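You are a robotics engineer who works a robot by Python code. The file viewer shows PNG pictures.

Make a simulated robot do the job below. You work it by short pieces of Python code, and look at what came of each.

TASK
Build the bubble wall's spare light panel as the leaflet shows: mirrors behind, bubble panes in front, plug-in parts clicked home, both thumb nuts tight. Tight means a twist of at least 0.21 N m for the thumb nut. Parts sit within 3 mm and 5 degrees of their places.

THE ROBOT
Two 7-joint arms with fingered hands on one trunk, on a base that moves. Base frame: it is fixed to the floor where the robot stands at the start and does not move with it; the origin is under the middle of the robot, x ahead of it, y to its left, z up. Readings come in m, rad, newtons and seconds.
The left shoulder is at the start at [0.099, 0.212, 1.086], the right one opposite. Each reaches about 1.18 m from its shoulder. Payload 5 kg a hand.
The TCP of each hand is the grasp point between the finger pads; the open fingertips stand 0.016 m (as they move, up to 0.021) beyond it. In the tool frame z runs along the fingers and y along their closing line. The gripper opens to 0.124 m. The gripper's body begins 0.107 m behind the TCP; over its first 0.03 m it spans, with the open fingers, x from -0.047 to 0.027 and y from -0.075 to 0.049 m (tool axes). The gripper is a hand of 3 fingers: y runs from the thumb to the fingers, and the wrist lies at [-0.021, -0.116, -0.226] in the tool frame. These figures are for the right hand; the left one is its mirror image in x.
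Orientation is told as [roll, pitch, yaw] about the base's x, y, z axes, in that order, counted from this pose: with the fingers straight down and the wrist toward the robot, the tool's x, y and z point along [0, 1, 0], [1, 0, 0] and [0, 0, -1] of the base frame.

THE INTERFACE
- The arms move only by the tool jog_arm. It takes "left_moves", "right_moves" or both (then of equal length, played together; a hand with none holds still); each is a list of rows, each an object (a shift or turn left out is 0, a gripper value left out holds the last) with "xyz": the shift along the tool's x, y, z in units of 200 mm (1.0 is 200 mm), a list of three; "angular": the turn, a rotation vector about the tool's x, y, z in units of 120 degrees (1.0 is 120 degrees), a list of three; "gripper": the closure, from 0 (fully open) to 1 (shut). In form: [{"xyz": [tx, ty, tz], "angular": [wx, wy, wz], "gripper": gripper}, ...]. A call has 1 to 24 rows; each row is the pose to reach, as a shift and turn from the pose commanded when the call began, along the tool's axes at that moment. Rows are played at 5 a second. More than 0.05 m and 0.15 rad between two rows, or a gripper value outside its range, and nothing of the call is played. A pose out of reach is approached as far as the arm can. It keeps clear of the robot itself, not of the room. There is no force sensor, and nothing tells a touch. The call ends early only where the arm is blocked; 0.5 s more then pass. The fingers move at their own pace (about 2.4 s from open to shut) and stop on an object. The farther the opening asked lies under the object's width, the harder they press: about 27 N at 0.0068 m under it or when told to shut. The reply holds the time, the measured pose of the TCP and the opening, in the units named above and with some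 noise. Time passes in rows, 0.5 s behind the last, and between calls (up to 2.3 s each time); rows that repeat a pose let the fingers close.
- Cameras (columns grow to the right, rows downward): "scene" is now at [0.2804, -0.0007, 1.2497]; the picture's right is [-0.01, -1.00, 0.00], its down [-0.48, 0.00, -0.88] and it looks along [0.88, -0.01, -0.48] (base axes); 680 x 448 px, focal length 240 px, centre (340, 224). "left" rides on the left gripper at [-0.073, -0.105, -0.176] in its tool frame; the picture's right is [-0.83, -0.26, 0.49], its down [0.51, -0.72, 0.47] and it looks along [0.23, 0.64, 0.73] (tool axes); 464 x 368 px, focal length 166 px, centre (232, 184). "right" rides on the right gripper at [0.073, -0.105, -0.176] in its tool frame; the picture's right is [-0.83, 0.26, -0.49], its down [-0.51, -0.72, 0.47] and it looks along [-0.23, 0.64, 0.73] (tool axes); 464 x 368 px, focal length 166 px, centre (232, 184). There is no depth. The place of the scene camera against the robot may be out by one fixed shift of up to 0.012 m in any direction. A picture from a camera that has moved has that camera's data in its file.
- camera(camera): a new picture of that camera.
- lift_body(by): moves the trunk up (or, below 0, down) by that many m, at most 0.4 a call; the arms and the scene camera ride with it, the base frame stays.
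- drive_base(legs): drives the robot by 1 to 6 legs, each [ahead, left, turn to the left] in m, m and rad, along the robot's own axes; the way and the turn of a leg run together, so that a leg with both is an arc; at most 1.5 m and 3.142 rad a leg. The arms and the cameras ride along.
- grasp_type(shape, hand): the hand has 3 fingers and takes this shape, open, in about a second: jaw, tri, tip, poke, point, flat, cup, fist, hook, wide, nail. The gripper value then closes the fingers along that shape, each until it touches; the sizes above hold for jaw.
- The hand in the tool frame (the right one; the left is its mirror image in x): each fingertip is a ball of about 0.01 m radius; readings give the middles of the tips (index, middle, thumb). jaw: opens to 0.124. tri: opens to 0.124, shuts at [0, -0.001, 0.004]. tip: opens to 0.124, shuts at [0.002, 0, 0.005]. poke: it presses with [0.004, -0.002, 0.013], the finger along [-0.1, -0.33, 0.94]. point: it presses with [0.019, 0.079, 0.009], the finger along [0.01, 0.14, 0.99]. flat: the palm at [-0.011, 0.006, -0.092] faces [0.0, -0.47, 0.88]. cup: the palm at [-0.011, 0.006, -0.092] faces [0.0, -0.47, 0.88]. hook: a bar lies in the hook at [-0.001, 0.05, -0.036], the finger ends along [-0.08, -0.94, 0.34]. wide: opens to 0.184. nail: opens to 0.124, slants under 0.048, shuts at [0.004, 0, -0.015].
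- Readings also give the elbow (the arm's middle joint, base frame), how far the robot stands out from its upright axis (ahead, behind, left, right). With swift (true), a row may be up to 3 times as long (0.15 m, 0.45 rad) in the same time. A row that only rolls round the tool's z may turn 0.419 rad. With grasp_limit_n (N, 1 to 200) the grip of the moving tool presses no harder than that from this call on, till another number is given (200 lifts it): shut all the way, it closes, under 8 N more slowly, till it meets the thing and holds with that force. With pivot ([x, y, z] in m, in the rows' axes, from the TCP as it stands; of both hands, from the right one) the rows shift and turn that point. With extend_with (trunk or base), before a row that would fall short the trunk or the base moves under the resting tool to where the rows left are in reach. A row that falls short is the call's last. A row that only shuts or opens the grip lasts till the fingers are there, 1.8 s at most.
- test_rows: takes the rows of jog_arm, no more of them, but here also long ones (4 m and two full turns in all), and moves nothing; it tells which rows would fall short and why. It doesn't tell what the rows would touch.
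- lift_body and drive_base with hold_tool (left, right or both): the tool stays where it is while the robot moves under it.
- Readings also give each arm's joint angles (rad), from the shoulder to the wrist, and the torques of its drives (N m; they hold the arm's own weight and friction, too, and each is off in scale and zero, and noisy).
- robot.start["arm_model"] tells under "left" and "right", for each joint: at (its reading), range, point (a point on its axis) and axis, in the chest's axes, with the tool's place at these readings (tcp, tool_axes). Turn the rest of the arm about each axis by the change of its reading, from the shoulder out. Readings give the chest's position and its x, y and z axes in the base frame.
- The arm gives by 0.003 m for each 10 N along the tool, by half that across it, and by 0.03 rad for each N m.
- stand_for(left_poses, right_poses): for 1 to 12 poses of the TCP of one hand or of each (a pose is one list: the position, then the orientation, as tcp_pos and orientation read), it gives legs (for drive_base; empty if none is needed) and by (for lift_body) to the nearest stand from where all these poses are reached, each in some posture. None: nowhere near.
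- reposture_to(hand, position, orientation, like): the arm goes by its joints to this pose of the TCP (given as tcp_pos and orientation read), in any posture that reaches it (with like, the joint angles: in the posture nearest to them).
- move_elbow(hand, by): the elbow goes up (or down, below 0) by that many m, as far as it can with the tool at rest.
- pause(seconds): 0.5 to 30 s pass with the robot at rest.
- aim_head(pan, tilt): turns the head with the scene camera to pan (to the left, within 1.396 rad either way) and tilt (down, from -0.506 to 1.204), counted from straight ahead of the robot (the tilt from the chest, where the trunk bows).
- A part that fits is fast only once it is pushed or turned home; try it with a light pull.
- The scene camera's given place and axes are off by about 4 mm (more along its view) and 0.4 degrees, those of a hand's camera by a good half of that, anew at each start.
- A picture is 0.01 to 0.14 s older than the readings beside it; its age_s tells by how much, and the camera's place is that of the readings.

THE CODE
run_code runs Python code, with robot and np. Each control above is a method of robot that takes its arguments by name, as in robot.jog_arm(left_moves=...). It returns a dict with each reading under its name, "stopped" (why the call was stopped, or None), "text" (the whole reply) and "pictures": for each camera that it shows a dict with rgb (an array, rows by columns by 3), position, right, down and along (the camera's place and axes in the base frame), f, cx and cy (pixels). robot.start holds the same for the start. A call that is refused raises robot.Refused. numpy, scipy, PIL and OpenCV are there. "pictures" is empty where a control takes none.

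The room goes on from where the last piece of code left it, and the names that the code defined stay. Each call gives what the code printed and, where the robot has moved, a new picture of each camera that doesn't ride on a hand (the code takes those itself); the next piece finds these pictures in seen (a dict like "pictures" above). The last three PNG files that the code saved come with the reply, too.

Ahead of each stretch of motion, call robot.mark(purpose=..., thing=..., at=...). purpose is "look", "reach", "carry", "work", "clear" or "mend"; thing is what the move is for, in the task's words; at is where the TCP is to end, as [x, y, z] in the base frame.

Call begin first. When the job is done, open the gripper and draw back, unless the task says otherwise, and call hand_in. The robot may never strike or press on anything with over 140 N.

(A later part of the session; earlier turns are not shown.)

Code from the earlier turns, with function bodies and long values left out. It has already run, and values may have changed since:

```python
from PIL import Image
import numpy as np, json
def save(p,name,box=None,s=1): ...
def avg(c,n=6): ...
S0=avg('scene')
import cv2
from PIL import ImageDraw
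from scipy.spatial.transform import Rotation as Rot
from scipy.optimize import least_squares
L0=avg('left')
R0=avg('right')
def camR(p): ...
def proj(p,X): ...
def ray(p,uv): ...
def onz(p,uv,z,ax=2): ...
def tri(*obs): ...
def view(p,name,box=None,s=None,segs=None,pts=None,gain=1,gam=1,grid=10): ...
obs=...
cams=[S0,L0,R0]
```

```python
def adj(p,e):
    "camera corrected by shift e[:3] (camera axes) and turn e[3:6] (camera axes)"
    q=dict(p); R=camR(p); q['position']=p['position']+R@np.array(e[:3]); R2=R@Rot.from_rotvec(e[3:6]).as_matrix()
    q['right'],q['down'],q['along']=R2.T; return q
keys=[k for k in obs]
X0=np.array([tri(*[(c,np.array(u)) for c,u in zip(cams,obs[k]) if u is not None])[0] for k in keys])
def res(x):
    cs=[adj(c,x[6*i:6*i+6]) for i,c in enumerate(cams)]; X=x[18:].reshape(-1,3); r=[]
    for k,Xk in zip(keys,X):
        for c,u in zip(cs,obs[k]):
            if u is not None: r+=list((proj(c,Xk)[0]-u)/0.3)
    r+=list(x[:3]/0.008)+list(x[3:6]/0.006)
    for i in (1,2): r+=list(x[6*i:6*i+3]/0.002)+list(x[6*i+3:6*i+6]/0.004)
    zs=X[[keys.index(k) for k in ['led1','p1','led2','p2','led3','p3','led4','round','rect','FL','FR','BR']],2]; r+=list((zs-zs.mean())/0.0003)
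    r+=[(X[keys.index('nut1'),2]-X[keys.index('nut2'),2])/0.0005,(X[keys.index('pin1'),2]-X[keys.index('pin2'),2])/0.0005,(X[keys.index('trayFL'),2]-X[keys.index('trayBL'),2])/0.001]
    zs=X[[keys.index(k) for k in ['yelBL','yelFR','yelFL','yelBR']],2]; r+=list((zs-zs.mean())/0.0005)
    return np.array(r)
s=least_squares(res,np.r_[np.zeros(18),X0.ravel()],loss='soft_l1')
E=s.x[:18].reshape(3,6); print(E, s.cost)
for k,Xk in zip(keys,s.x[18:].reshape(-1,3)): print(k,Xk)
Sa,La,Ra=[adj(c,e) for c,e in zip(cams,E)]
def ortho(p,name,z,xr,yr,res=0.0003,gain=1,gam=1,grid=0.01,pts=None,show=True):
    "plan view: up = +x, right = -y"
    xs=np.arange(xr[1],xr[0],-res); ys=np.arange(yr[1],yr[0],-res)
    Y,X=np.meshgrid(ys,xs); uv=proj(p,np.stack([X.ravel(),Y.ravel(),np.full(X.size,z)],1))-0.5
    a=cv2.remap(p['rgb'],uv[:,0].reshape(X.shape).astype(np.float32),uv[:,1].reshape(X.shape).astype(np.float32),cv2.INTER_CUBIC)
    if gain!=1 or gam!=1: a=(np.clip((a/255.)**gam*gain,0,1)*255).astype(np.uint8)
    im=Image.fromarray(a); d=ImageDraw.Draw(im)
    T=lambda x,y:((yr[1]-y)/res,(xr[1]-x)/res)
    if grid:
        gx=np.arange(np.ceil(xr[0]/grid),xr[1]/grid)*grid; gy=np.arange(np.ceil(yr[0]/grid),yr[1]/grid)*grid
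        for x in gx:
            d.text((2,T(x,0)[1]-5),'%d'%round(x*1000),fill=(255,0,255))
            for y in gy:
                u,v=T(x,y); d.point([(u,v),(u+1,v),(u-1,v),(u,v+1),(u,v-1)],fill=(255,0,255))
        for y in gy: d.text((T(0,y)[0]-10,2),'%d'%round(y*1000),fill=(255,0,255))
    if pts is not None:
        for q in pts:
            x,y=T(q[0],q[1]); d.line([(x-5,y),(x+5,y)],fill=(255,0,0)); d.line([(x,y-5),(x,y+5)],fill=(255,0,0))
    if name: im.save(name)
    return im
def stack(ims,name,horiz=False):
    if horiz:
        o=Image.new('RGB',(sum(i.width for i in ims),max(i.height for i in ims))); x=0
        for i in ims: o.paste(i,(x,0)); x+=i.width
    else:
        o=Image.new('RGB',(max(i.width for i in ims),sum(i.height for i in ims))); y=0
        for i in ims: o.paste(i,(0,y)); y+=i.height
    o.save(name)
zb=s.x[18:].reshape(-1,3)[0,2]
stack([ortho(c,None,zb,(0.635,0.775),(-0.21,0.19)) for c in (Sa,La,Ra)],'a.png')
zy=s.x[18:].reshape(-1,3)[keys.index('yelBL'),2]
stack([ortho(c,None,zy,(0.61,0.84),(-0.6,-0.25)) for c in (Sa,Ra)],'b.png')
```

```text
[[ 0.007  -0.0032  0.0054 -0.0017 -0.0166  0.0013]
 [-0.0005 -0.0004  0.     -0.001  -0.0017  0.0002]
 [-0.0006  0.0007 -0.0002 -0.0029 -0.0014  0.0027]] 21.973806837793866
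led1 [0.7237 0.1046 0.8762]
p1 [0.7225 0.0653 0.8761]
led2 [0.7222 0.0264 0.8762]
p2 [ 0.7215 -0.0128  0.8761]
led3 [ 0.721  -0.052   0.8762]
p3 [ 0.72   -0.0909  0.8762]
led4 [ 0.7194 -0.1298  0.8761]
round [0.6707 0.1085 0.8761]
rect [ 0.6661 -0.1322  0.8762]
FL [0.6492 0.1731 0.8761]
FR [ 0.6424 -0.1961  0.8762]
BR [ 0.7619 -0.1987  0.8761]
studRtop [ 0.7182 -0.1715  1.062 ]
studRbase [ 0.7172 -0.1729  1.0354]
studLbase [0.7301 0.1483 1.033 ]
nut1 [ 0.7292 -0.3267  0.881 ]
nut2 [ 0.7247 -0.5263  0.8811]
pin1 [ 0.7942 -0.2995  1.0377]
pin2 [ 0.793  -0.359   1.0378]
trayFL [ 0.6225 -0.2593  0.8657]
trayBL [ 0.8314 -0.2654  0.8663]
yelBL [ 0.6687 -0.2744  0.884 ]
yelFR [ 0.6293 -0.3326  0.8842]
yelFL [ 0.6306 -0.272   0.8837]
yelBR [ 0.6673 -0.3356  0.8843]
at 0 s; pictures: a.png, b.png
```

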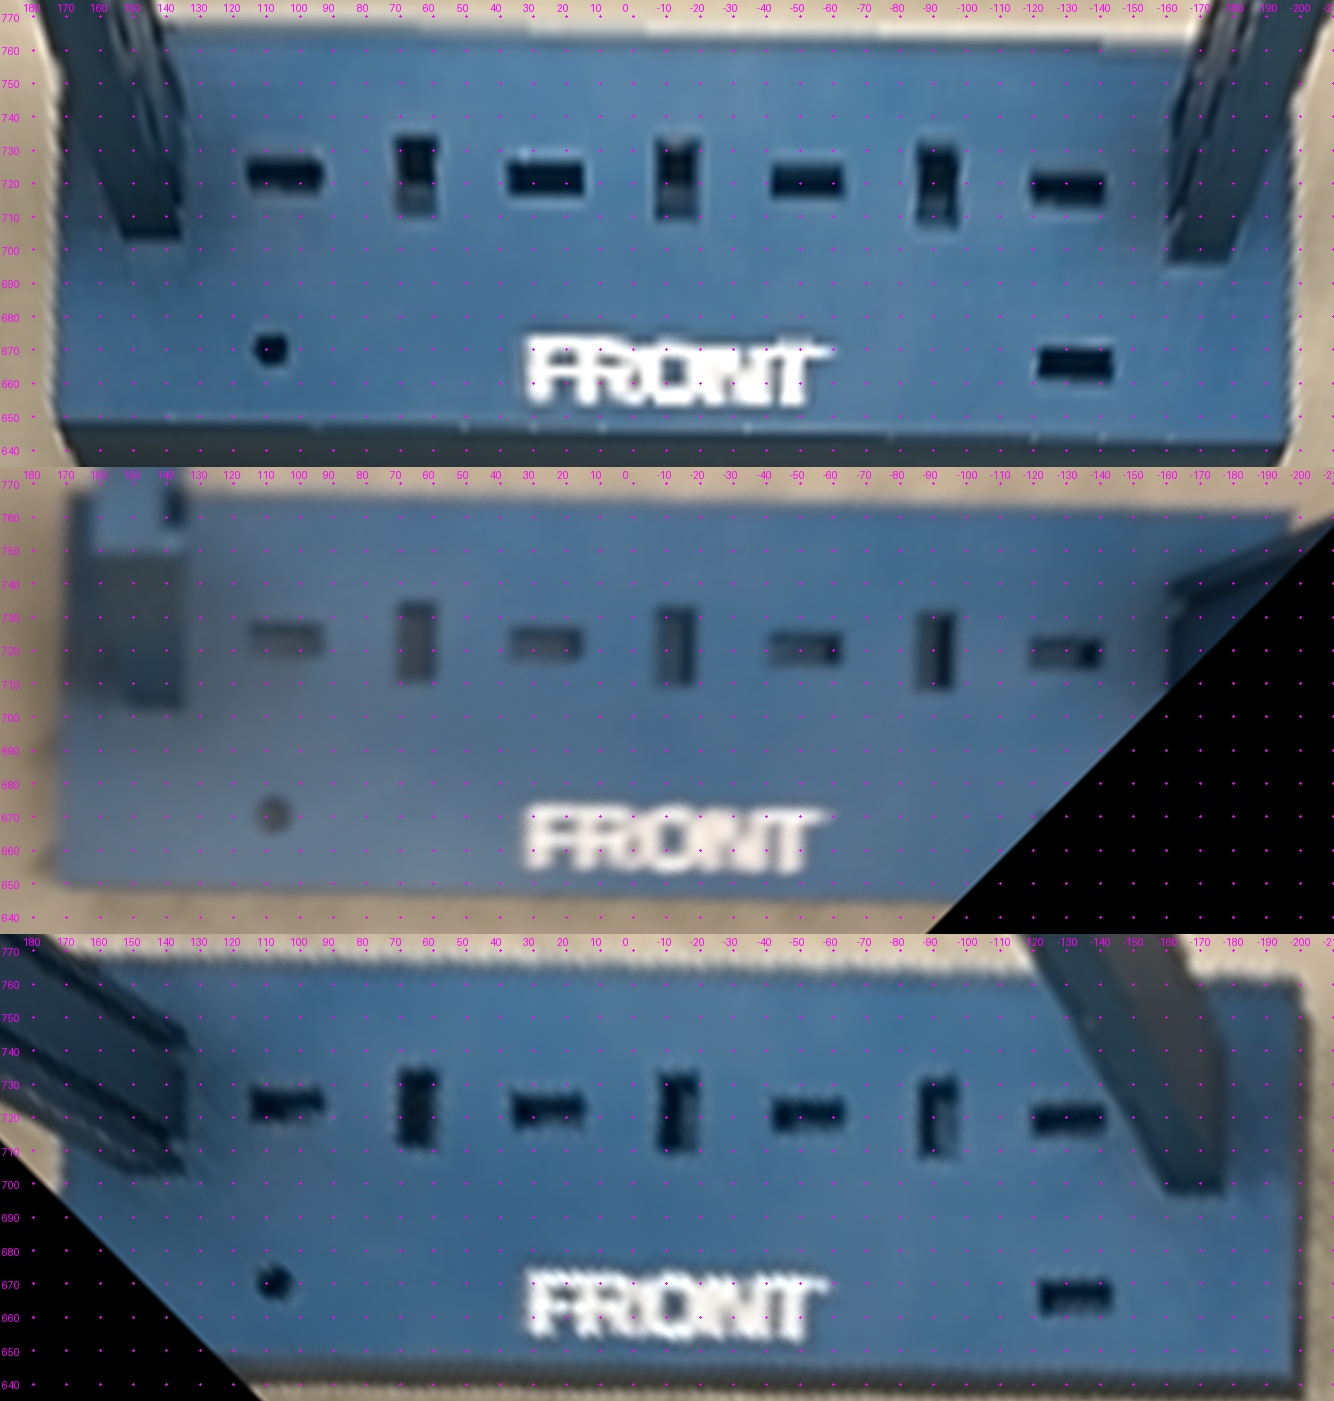

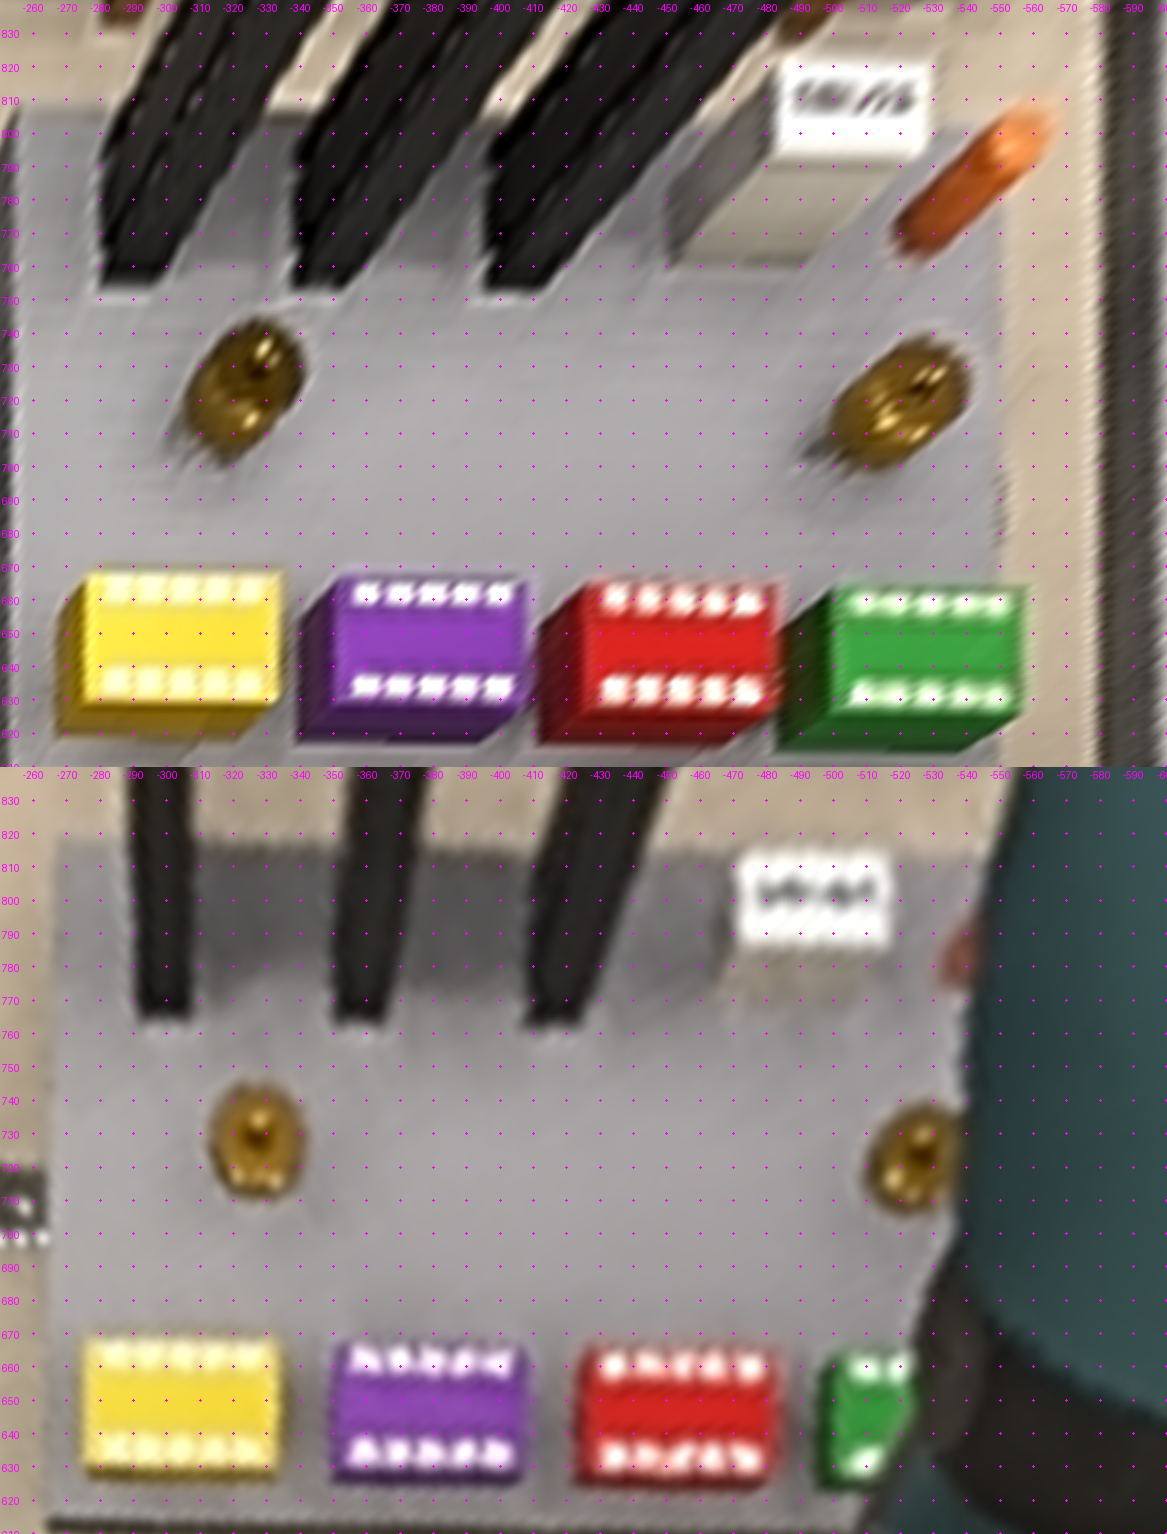

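```python
RN=np.array([[0,1,0],[1,0,0],[0,0,-1.]]).T
def RM(roll=0,pitch=0,yaw=0,deg=True):
    return Rot.from_euler('xyz',[roll,pitch,yaw],degrees=deg).as_matrix()@RN
def eul(R): return Rot.from_matrix(R@RN.T).as_euler('xyz',degrees=True)
CMD={h:[np.array(robot.start[h+'_tcp_pos']),RM(*robot.start[h+'_orientation'],deg=False)] for h in('left','right')}
def torows(h,poses,cmd=None):
    p0,R0_=cmd or CMD[h]; rows=[]
    for ps in poses:
        p,R=ps[0],ps[1]
        row={'xyz':[float(v) for v in R0_.T@(np.array(p)-p0)/0.2],'angular':[float(v) for v in Rot.from_matrix(R0_.T@R).as_rotvec()/np.radians(120)]}
        if len(ps)>2 and ps[2] is not None: row['gripper']=float(ps[2])
        rows.append(row)
    return rows
def test(h,poses):
    r=robot.test_rows(**{h+'_moves':torows(h,poses)}); return r['text']
print(test('right',[([0.647,-0.454,1.0],RM(0,0,-1)),([0.647,-0.454,0.89],RM(0,0,-1)),([0.647,-0.454,0.95],RM(0,0,-1)),([0.62,-0.15,0.97],RM(0,0,-1)),([0.722,0.104,0.95],RM(0,0,-1)),([0.722,0.104,0.89],RM(0,0,-1))]))
print(test('left',[([0.72,0.207,1.2],RM(0,0,-1))]))
print(test('left',[([0.72,-0.13,1.2],RM(0,0,-1))]))
r=robot.camera(camera='right'); print(r.keys())
a=np.array([np.r_[(q:=robot.camera(camera='right')['pictures']['right'])['position'],q['along']] for _ in range(8)]); print(a.std(0))
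view(S0,'a.png',(0,0,260,190))
view(S0,'b.png',(560,30,680,180))
```

```text
every row is in reach
right fingertips at the last pose, as now bent (base frame): [[0.795, 0.112, 0.886], [0.795, 0.087, 0.885], [0.652, 0.106, 0.888]]
every row is in reach
left fingertips at the last pose, as now bent (base frame): [[0.79, 0.197, 1.196], [0.791, 0.222, 1.195], [0.648, 0.209, 1.198]]
every row is in reach
left fingertips at the last pose, as now bent (base frame): [[0.79, -0.14, 1.196], [0.791, -0.115, 1.195], [0.648, -0.128, 1.198]]
dict_keys(['stopped', 'text', 'taken', 'pictures'])
[0. 0. 0. 0. 0. 0.]
at 0 s; pictures: scene, a.png, b.png
```

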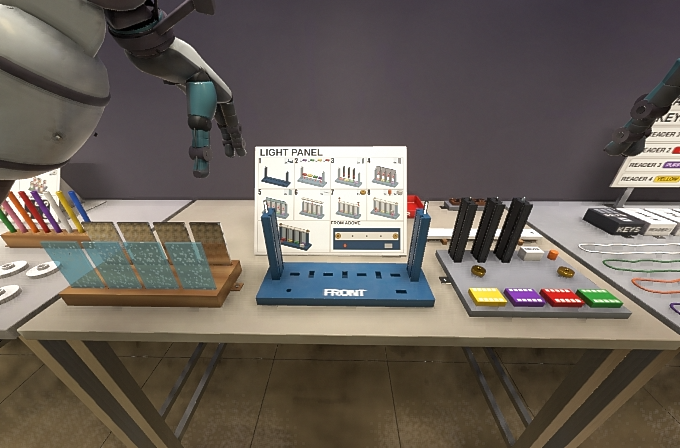

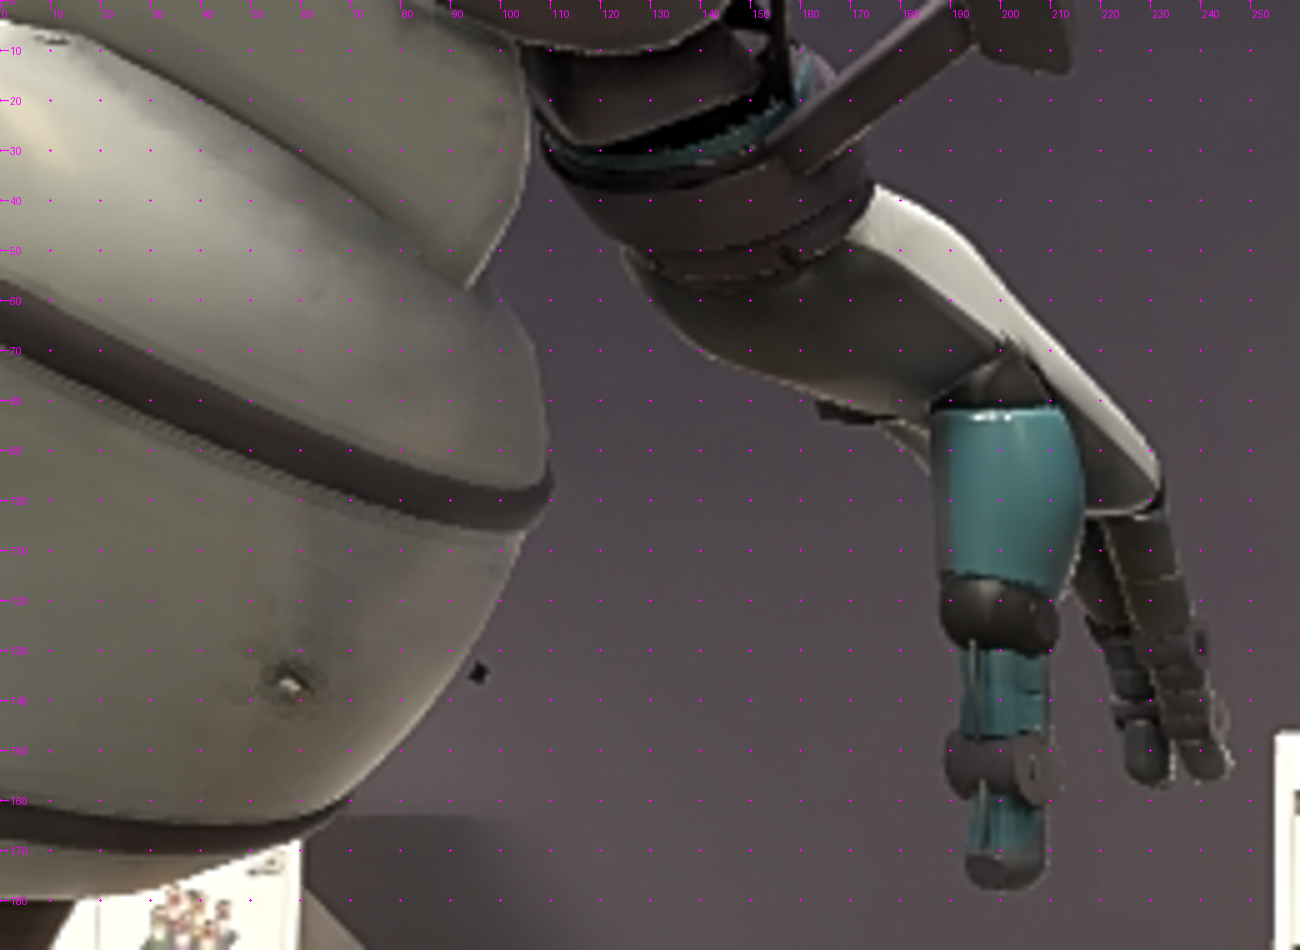

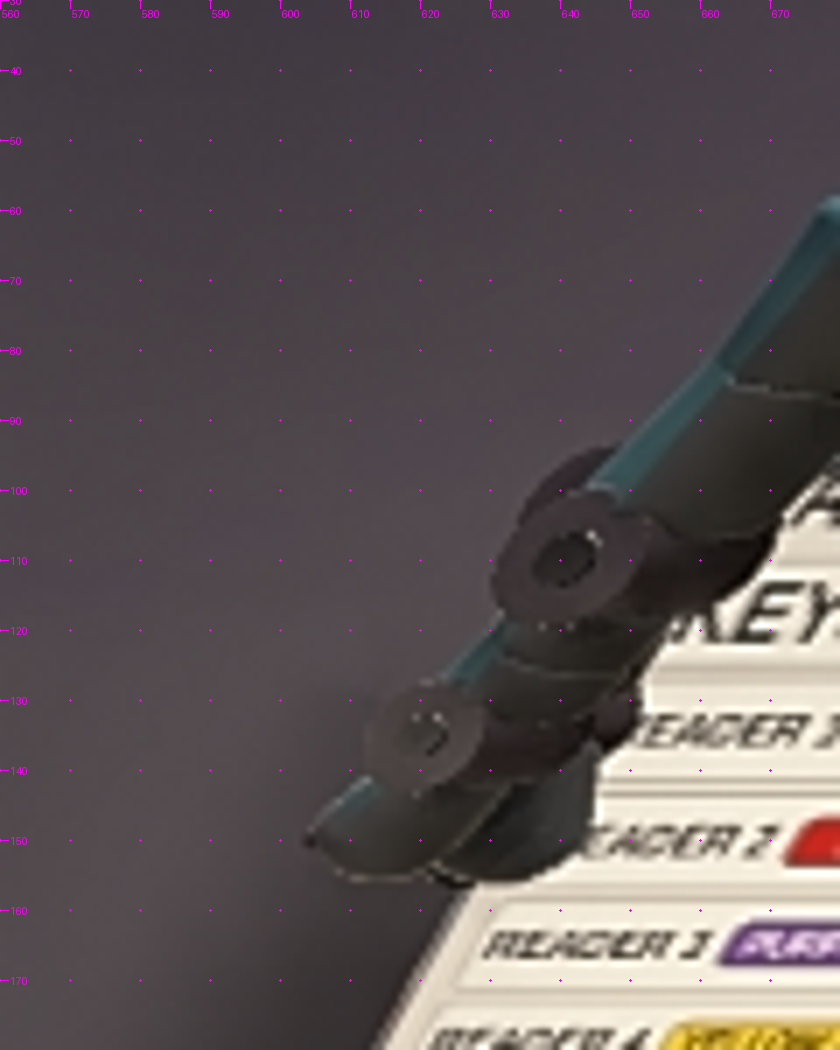

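```python
view(L0,'a.png',(125,215,305,355))
view(S0,'b.png',(150,210,250,315))
# leaflet rectified
pl=[tri((Sa,np.array(a)),(La,np.array(b)))for a,b in [((255.2,146.3),(201,136.5)),((406.5,146),(383.3,6.5)),((254.5,254.8),(262.5,221)),((406.5,255.3),(415.5,145))]]
for q in pl: print(q)
def rect(p,O,U,V,w,h,gain=1,gam=1):
    a,b=np.meshgrid(np.linspace(0,1,w),np.linspace(0,1,h)); X=O+a.reshape(-1,1)*U+b.reshape(-1,1)*V
    uv=proj(p,X)-0.5
    im=cv2.remap(p['rgb'],uv[:,0].reshape(h,w).astype(np.float32),uv[:,1].reshape(h,w).astype(np.float32),cv2.INTER_CUBIC)
    return Image.fromarray((np.clip((im/255.)**gam*gain,0,1)*255).astype(np.uint8))
LO,LU,LV=pl[0][0],pl[1][0]-pl[0][0],pl[2][0]-pl[0][0]
stack([rect(c,LO,LU,LV,1100,750,gam=1.6) for c in (La,Ra)],'c.png')
```

```text
(array([0.9702, 0.2325, 1.1214]), [array([ 0.1, -0. ]), array([-0. ,  0.1])])
(array([ 0.9699, -0.1851,  1.1183]), [array([-0.2,  0.2]), array([ 0.3, -0.6])])
(array([0.8315, 0.2357, 0.8544]), [array([ 1.1, -0.3]), array([-0.6,  0.7])])
(array([ 0.8237, -0.1842,  0.8564]), [array([ 0.3, -0.2]), array([-0.3,  0.3])])
at 0 s; pictures: a.png, b.png, c.png
```

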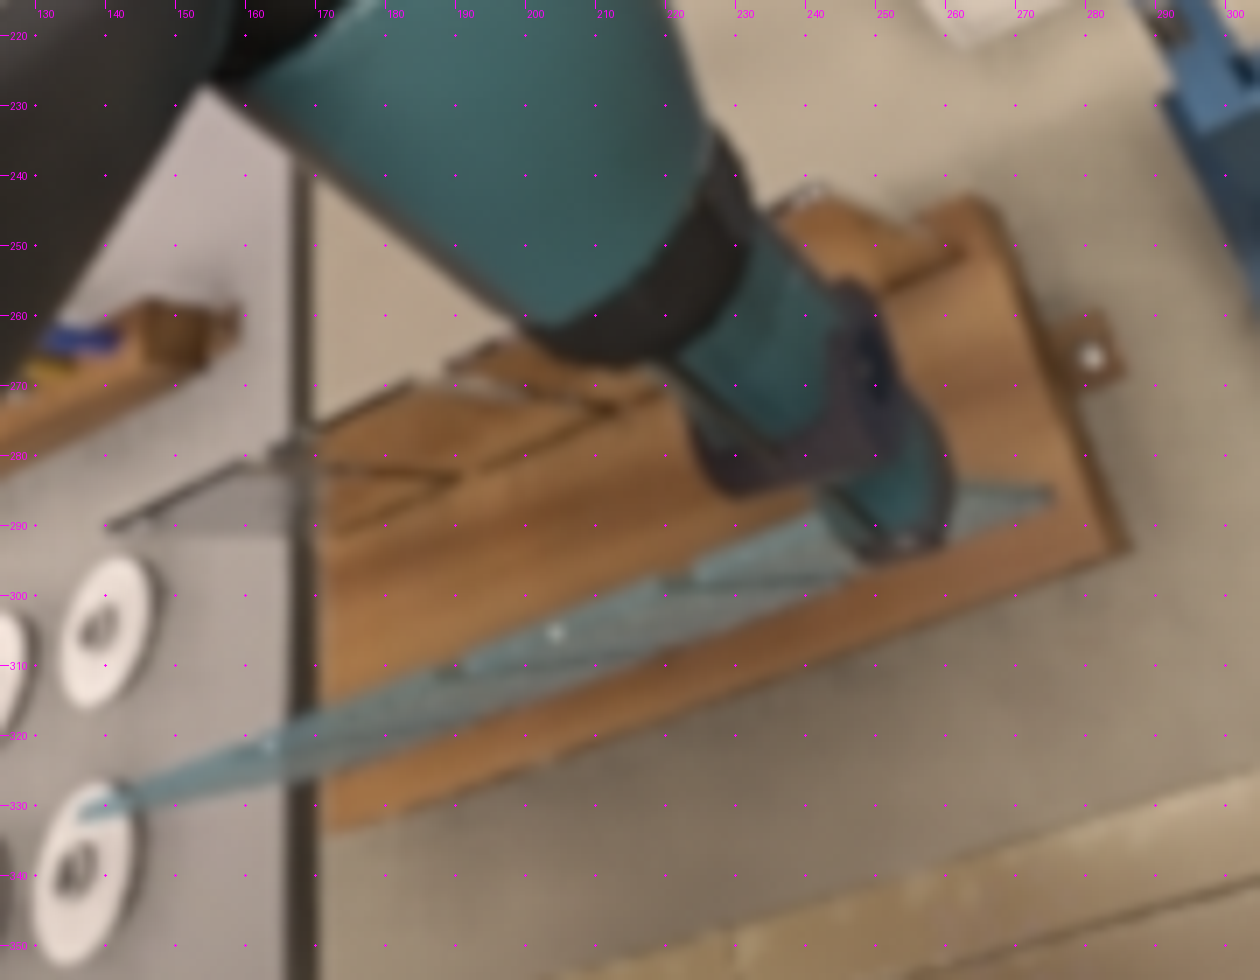

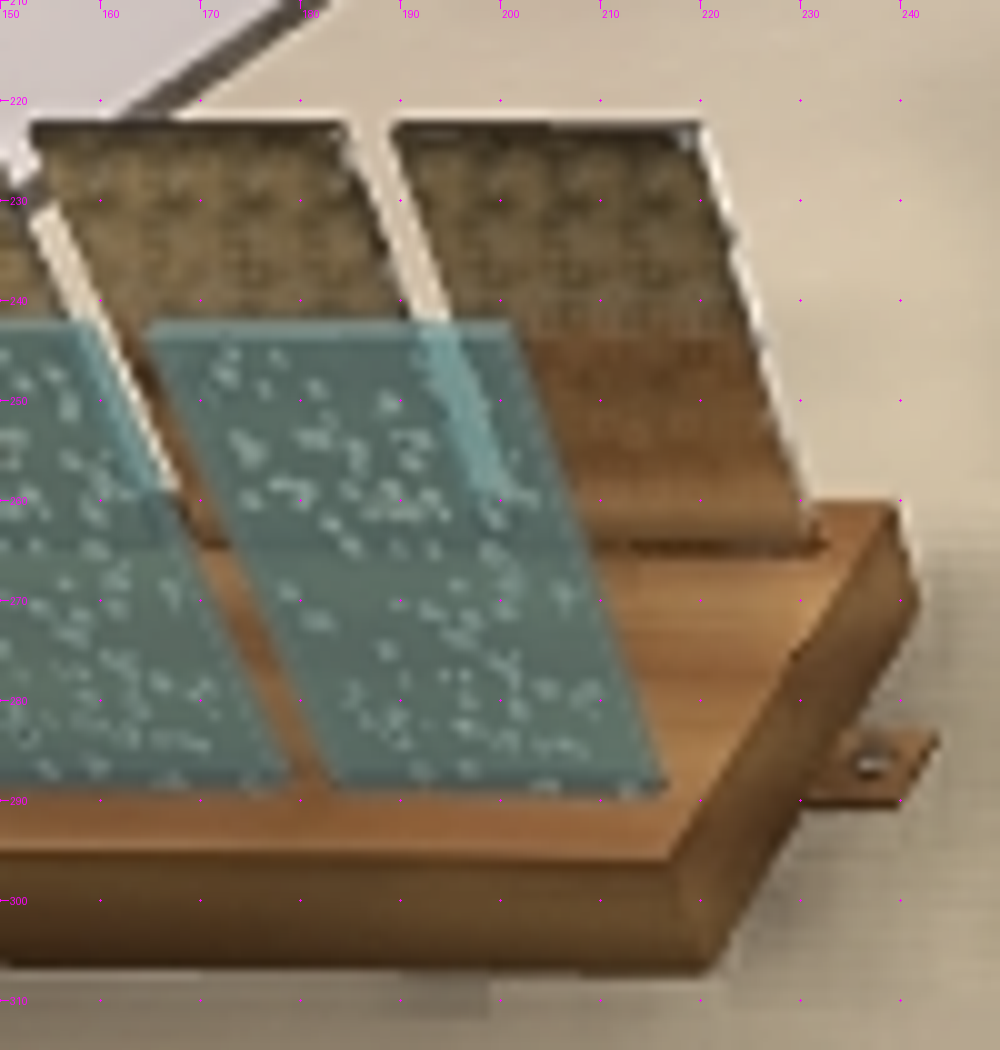

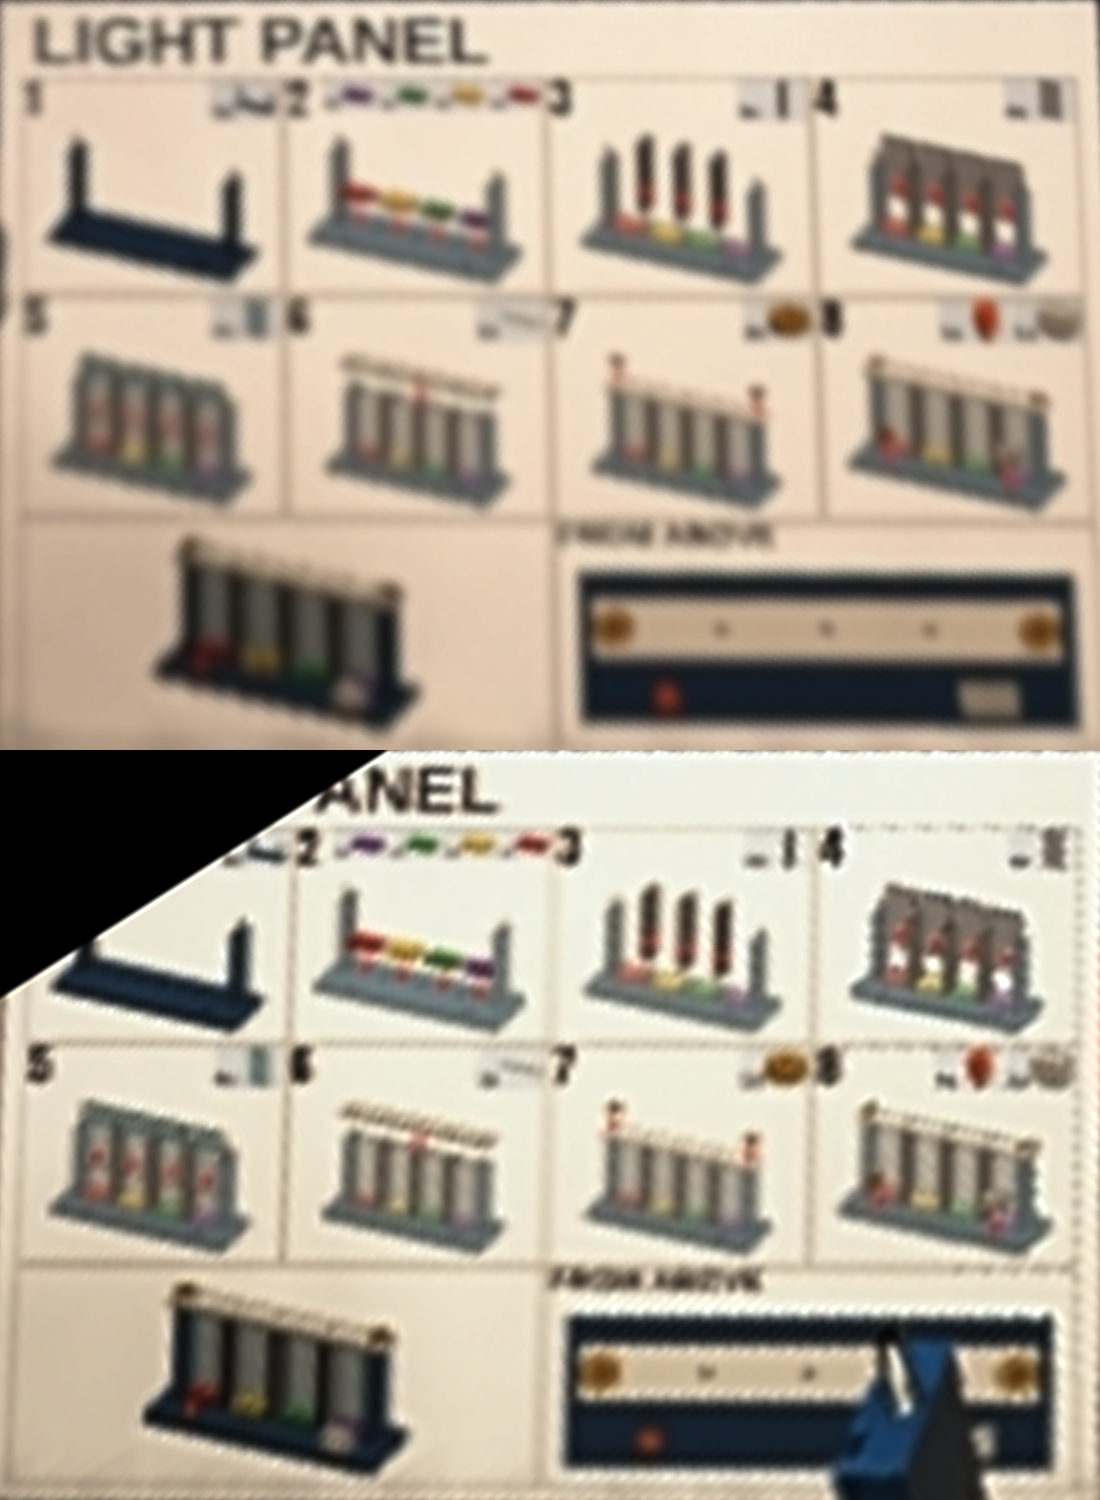

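```python
for k,a,b in [('m1TR',(220,222.5),(242,242)),('m4TL',(81.5,222.3),(140,290.3)),('m4TR',(113,222.3),(160,281.3)),('m3TR',(148.6,222.3),(184,269.3)),('p4TL',(40.7,242),(136,331.7)),('p1BR',(216.5,289),(275.5,285.5)),('rackFR',(217,296),(284,293.5)),('rackBR',(239.3,260),(264,242.5)),('screw',(237,286),(281,266))]:
    print(k,*tri((Sa,np.array(a)),(La,np.array(b))))
from scipy.interpolate import CubicSpline, PchipInterpolator
from scipy.spatial.transform import Slerp
LOG=[]; LAST={}
def G(w): return float(np.clip(1-w/0.124,0,1))   # closure for an opening w
def path(h,wps,v=0.035,w=0.11,g=None,gspan=(0,1),rad=0.03,n=None,start=None,ease=True):
    """rows through waypoints [(p,R),..] with rounded corners; v m a row; g=(from,to) closure"""
    st=start or CMD[h]; Ps=[np.array(st[0],float)]+[np.array(q[0],float) for q in wps]; Rs=[st[1]]+[q[1] for q in wps]
    pts=[Ps[0]];par=[0.]
    for i in range(1,len(Ps)):
        if i<len(Ps)-1:
            a=Ps[i]-Ps[i-1];b=Ps[i+1]-Ps[i];la,lb=np.linalg.norm(a)+1e-9,np.linalg.norm(b)+1e-9
            r=wps[i-1][2] if len(wps[i-1])>2 else rad
            ra=min(r,la*(0.95 if i==1 else 0.5));rb=min(r,lb*(0.95 if i==len(Ps)-2 else 0.5))
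            A=Ps[i]-a/la*ra;B=Ps[i]+b/lb*rb;ua=i-ra/la;ub=i+rb/lb
            for t in np.linspace(0,1,8)[1:]: pts.append(pts[-1]*0+ (Ps[i-1]+a*( (par[-1]-(i-1)) + (ua-par[-1])*(1/(8-round(t*7))) ))); par.append(par[-1]+(ua-par[-1])*(1/(8-round(t*7))))
            for t in np.linspace(0,1,12)[1:]:
                pts.append((1-t)**2*A+2*t*(1-t)*Ps[i]+t*t*B); par.append((1-t)**2*ua+2*t*(1-t)*i+t*t*ub)
        else:
            p0=pts[-1];u0=par[-1]
            for t in np.linspace(0,1,8)[1:]: pts.append(p0+(Ps[i]-p0)*t);par.append(u0+(i-u0)*t)
    pts=np.array(pts);par=np.clip(np.array(par),0,len(Ps)-1);sl=Slerp(np.arange(len(Ps)),Rot.from_matrix(Rs));rr=sl(par)
    ds=np.maximum(np.linalg.norm(np.diff(pts,axis=0),axis=1)/v,(rr[1:]*rr[:-1].inv()).magnitude()/w)+1e-9
    s=np.r_[0,np.cumsum(ds)]
    if n is None: n=max(1,int(np.ceil(s[-1]+(1.5 if ease and s[-1]>1 else 0))))
    wt=np.ones(n)
    if ease and n>=3: wt[0]=0.55;wt[-1]=0.35
    if ease and n>=5: wt[-2]=0.75;wt[1]=0.9
    t=np.cumsum(wt)/wt.sum(); out=[]
    for k,tt in enumerate(t):
        p=np.array([np.interp(tt*s[-1],s,pts[:,j]) for j in range(3)]);R=sl(np.interp(tt*s[-1],s,par)).as_matrix()
        gg=None if g is None else g[0]+(g[1]-g[0])*float(np.clip(((k+1)/n-gspan[0])/(gspan[1]-gspan[0]),0,1))
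        out.append((p,R,gg))
    return out
def meas(h,r=None):
    r=r or LAST['r']; return np.array(r[h+'_tcp_pos']),RM(*r[h+'_orientation'],deg=False)
def show(h,r=None):
    r=r or LAST['r'];p,R=meas(h,r)
    print(h[0].upper(),'t=%.1f'%r['time'],'pos',p*1000,'err',np.round((p-CMD[h][0])*1000,1),'rot err',np.round(np.degrees(Rot.from_matrix(R@CMD[h][1].T).as_rotvec()),2),'open',r[h+'_opening'],'tips',np.round(np.array(r[h+'_fingertips'])*1000,1).tolist(),'STOP '+str(r['stopped']) if r['stopped'] else '')
def jog(right=None,left=None,quiet=False,**kw):
    hs={k:list(v) for k,v in(('right',right),('left',left)) if v}
    n=max(len(v) for v in hs.values())
    for v in hs.values(): v+= [v[-1]]*(n-len(v))
    for i in range(0,n,24):
        r=robot.jog_arm(**{h+'_moves':torows(h,v[i:i+24]) for h,v in hs.items()},**kw)
        LAST['r']=r
        for h,v in hs.items(): CMD[h]=[np.array(v[i:i+24][-1][0]),v[i:i+24][-1][1]]
        LOG.append((r,{h:(CMD[h][0].copy(),CMD[h][1].copy()) for h in CMD}))
        if r['stopped']: print('STOPPED',r['stopped'],r['text']); break
    if not quiet:
        for h in hs: show(h)
    if r['stopped']: raise RuntimeError('stopped')
    return r
pp=path('right',[([0.6,-0.4,1.1],RM()),([0.647,-0.454,1.0],RM(0,0,-1))],g=(0,0.4))
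for q in pp: print(q[0],q[2])
```

```text
m1TR [0.7431 0.2587 1.0044] [array([-0.1,  0. ]), array([ 0.1, -0.1])]
m4TL [0.7503 0.5676 1.0015] [array([1.7, 0.5]), array([-1.2,  0.8])]
m4TR [0.747  0.4946 1.0034] [array([1.2, 0.3]), array([-0.8,  0.6])]
m3TR [0.7469 0.417  1.0035] [array([0.5, 0.1]), array([-0.3,  0.3])]
p4TL [0.6692 0.5681 1.0024] [array([2.1, 0.5]), array([-1.4,  1. ])]
p1BR [0.6645 0.2595 0.8864] [array([ 0.5, -0.1]), array([-0.2,  0.3])]
rackFR [0.6448 0.2486 0.8863] [array([ 0.8, -0.1]), array([-0.5,  0.6])]
rackBR [0.761  0.2461 0.8895] [array([ 0.5, -0.1]), array([-0.3,  0.3])]
screw [0.7009 0.2353 0.8606] [array([ 0.4, -0.1]), array([-0.2,  0.3])]
[ 0.5544 -0.3843  1.1675] 0.05
[ 0.5713 -0.3901  1.1424] 0.1
[ 0.59   -0.3969  1.1145] 0.15000000000000002
[ 0.6061 -0.4077  1.0864] 0.2
[ 0.6195 -0.4224  1.0585] 0.25
[ 0.6326 -0.4375  1.0306] 0.30000000000000004
[ 0.6424 -0.4487  1.0097] 0.35000000000000003
[ 0.647 -0.454  1.   ] 0.4
at 0 s; pictures: none, as the robot has not moved
```

```python
YAW=-1.0
RD=RM(0,0,YAW)
PIC=[]
def shot(c,n=3,tag=''):
    p=avg(c,n); p['cam']=c; p['tag']=tag; p['r']=LAST.get('r'); PIC.append(p); return p
for c,p in zip(('scene','left','right'),(S0,L0,R0)): p['cam']=c;p['tag']='start';p['r']=robot.start;PIC.append(p)
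robot.mark(purpose='reach',thing='yellow LED module',at=[0.6485,-0.3025,0.945])
pr=path('right',[([0.6485,-0.3025,1.0],RD,0.06),([0.6485,-0.3025,0.945],RD)],g=(0,G(0.066)))
pl_=path('left',[([0.744,0.371,1.10],RD)],g=(0,G(0.04)),n=len(pr))
r=jog(pr,pl_)
print(r['text'])
R1=shot('right');L1=shot('left');S1=shot('scene')
view(R1,'a.png',s=3);view(L1,'b.png',s=3)
for c,p in (('right',R1),('left',L1),):
    pp,RR=meas(c); print(c,RR.T@(p['position']-pp),RR.T@camR(p))
for c,p in (('right',R0),('left',L0),):
    pp,RR=meas(c,robot.start); print(c,RR.T@(p['position']-pp),RR.T@camR(p))
print(S1['position'],S1['along'])
```

```text
R t=2.5 pos [ 650.6 -300.5  944.1] err [ 2.1  2.  -0.9] rot err [ 0.06  0.11 -0.09] open 0.0663 tips [[8.2, 41.4, 4.7], [-14.5, 43.1, 4.6], [0.1, -43.7, 3.9]] 
L t=2.5 pos [ 742.9  371.8 1100.4] err [-1.1  0.8  0.4] rot err [ 0.23  0.23 -0.03] open 0.0432 tips [[-8.1, 29.9, 5.0], [15.1, 31.5, 4.1], [-0.2, -33.1, 4.2]] 
time: 2.5
left_tcp_pos: [0.7429, 0.3718, 1.1004]
left_orientation: [0.004, 0.004, -0.018]
left_opening: 0.0432
left_shape: jaw
left_fingertips: [[-0.0081, 0.0299, 0.005], [0.0151, 0.0315, 0.0041], [-0.0002, -0.0331, 0.0042]]
left_joint angles: [2.028, 1.079, -0.805, 1.857, 1.244, -1.677, 0.6]
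left_joint torques: [33.12, 6.62, 14.5, -0.03, -0.65, 1.64, 0.08]
left_elbow: [0.3486, 0.6183, 1.072]
right_tcp_pos: [0.6506, -0.3005, 0.9441]
right_orientation: [0.001, 0.002, -0.019]
right_opening: 0.0663
right_shape: jaw
right_fingertips: [[0.0082, 0.0414, 0.0047], [-0.0145, 0.0431, 0.0046], [0.0001, -0.0437, 0.0039]]
right_joint angles: [1.681, 1.201, -0.763, 2.264, -2.046, 1.557, -2.218]
right_joint torques: [31.32, 10.79, 19.32, 0.76, -0.68, -0.68, -0.54]
right_elbow: [0.282, -0.6505, 1.0143]
left joints allow a turn about the tool's z of: [2.793, -1.745]
right joints allow a turn about the tool's z of: [5.411, -0.524]
trunk travel left (down, up): [-0.275, 0.288]
robot x, y, heading: [-0.0005, 0.0021, 0.001]
stands out: [0.822, 0.297, 0.715, 0.74]
chest position: [0.0828, 0.0007, 1.1007]
chest axes: [[0.8082, 0.0, -0.5889], [0.0, 1.0, -0.0001], [0.5889, 0.0001, 0.8082]]
head pan, tilt: [-0.007, 0.501]
right [ 0.0714 -0.1043 -0.1757] [[-0.83   -0.5073 -0.2321]
 [ 0.262  -0.7217  0.6407]
 [-0.4925  0.4709  0.7319]]
left [-0.0706 -0.1041 -0.1761] [[-0.8301  0.5074  0.231 ]
 [-0.262  -0.7207  0.6418]
 [ 0.4921  0.4723  0.7313]]
right [ 0.0725 -0.1036 -0.1743] [[-0.8315 -0.5058 -0.2297]
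 [ 0.26   -0.7197  0.6438]
 [-0.491   0.4756  0.7299]]
left [-0.0708 -0.1052 -0.1766] [[-0.8314  0.5055  0.2308]
 [-0.2617 -0.7225  0.6399]
 [ 0.4902  0.4716  0.733 ]]
[ 0.2799 -0.0007  1.2513] [ 0.8773 -0.0066 -0.4799]
at 2 s; pictures: scene, a.png, b.png
```

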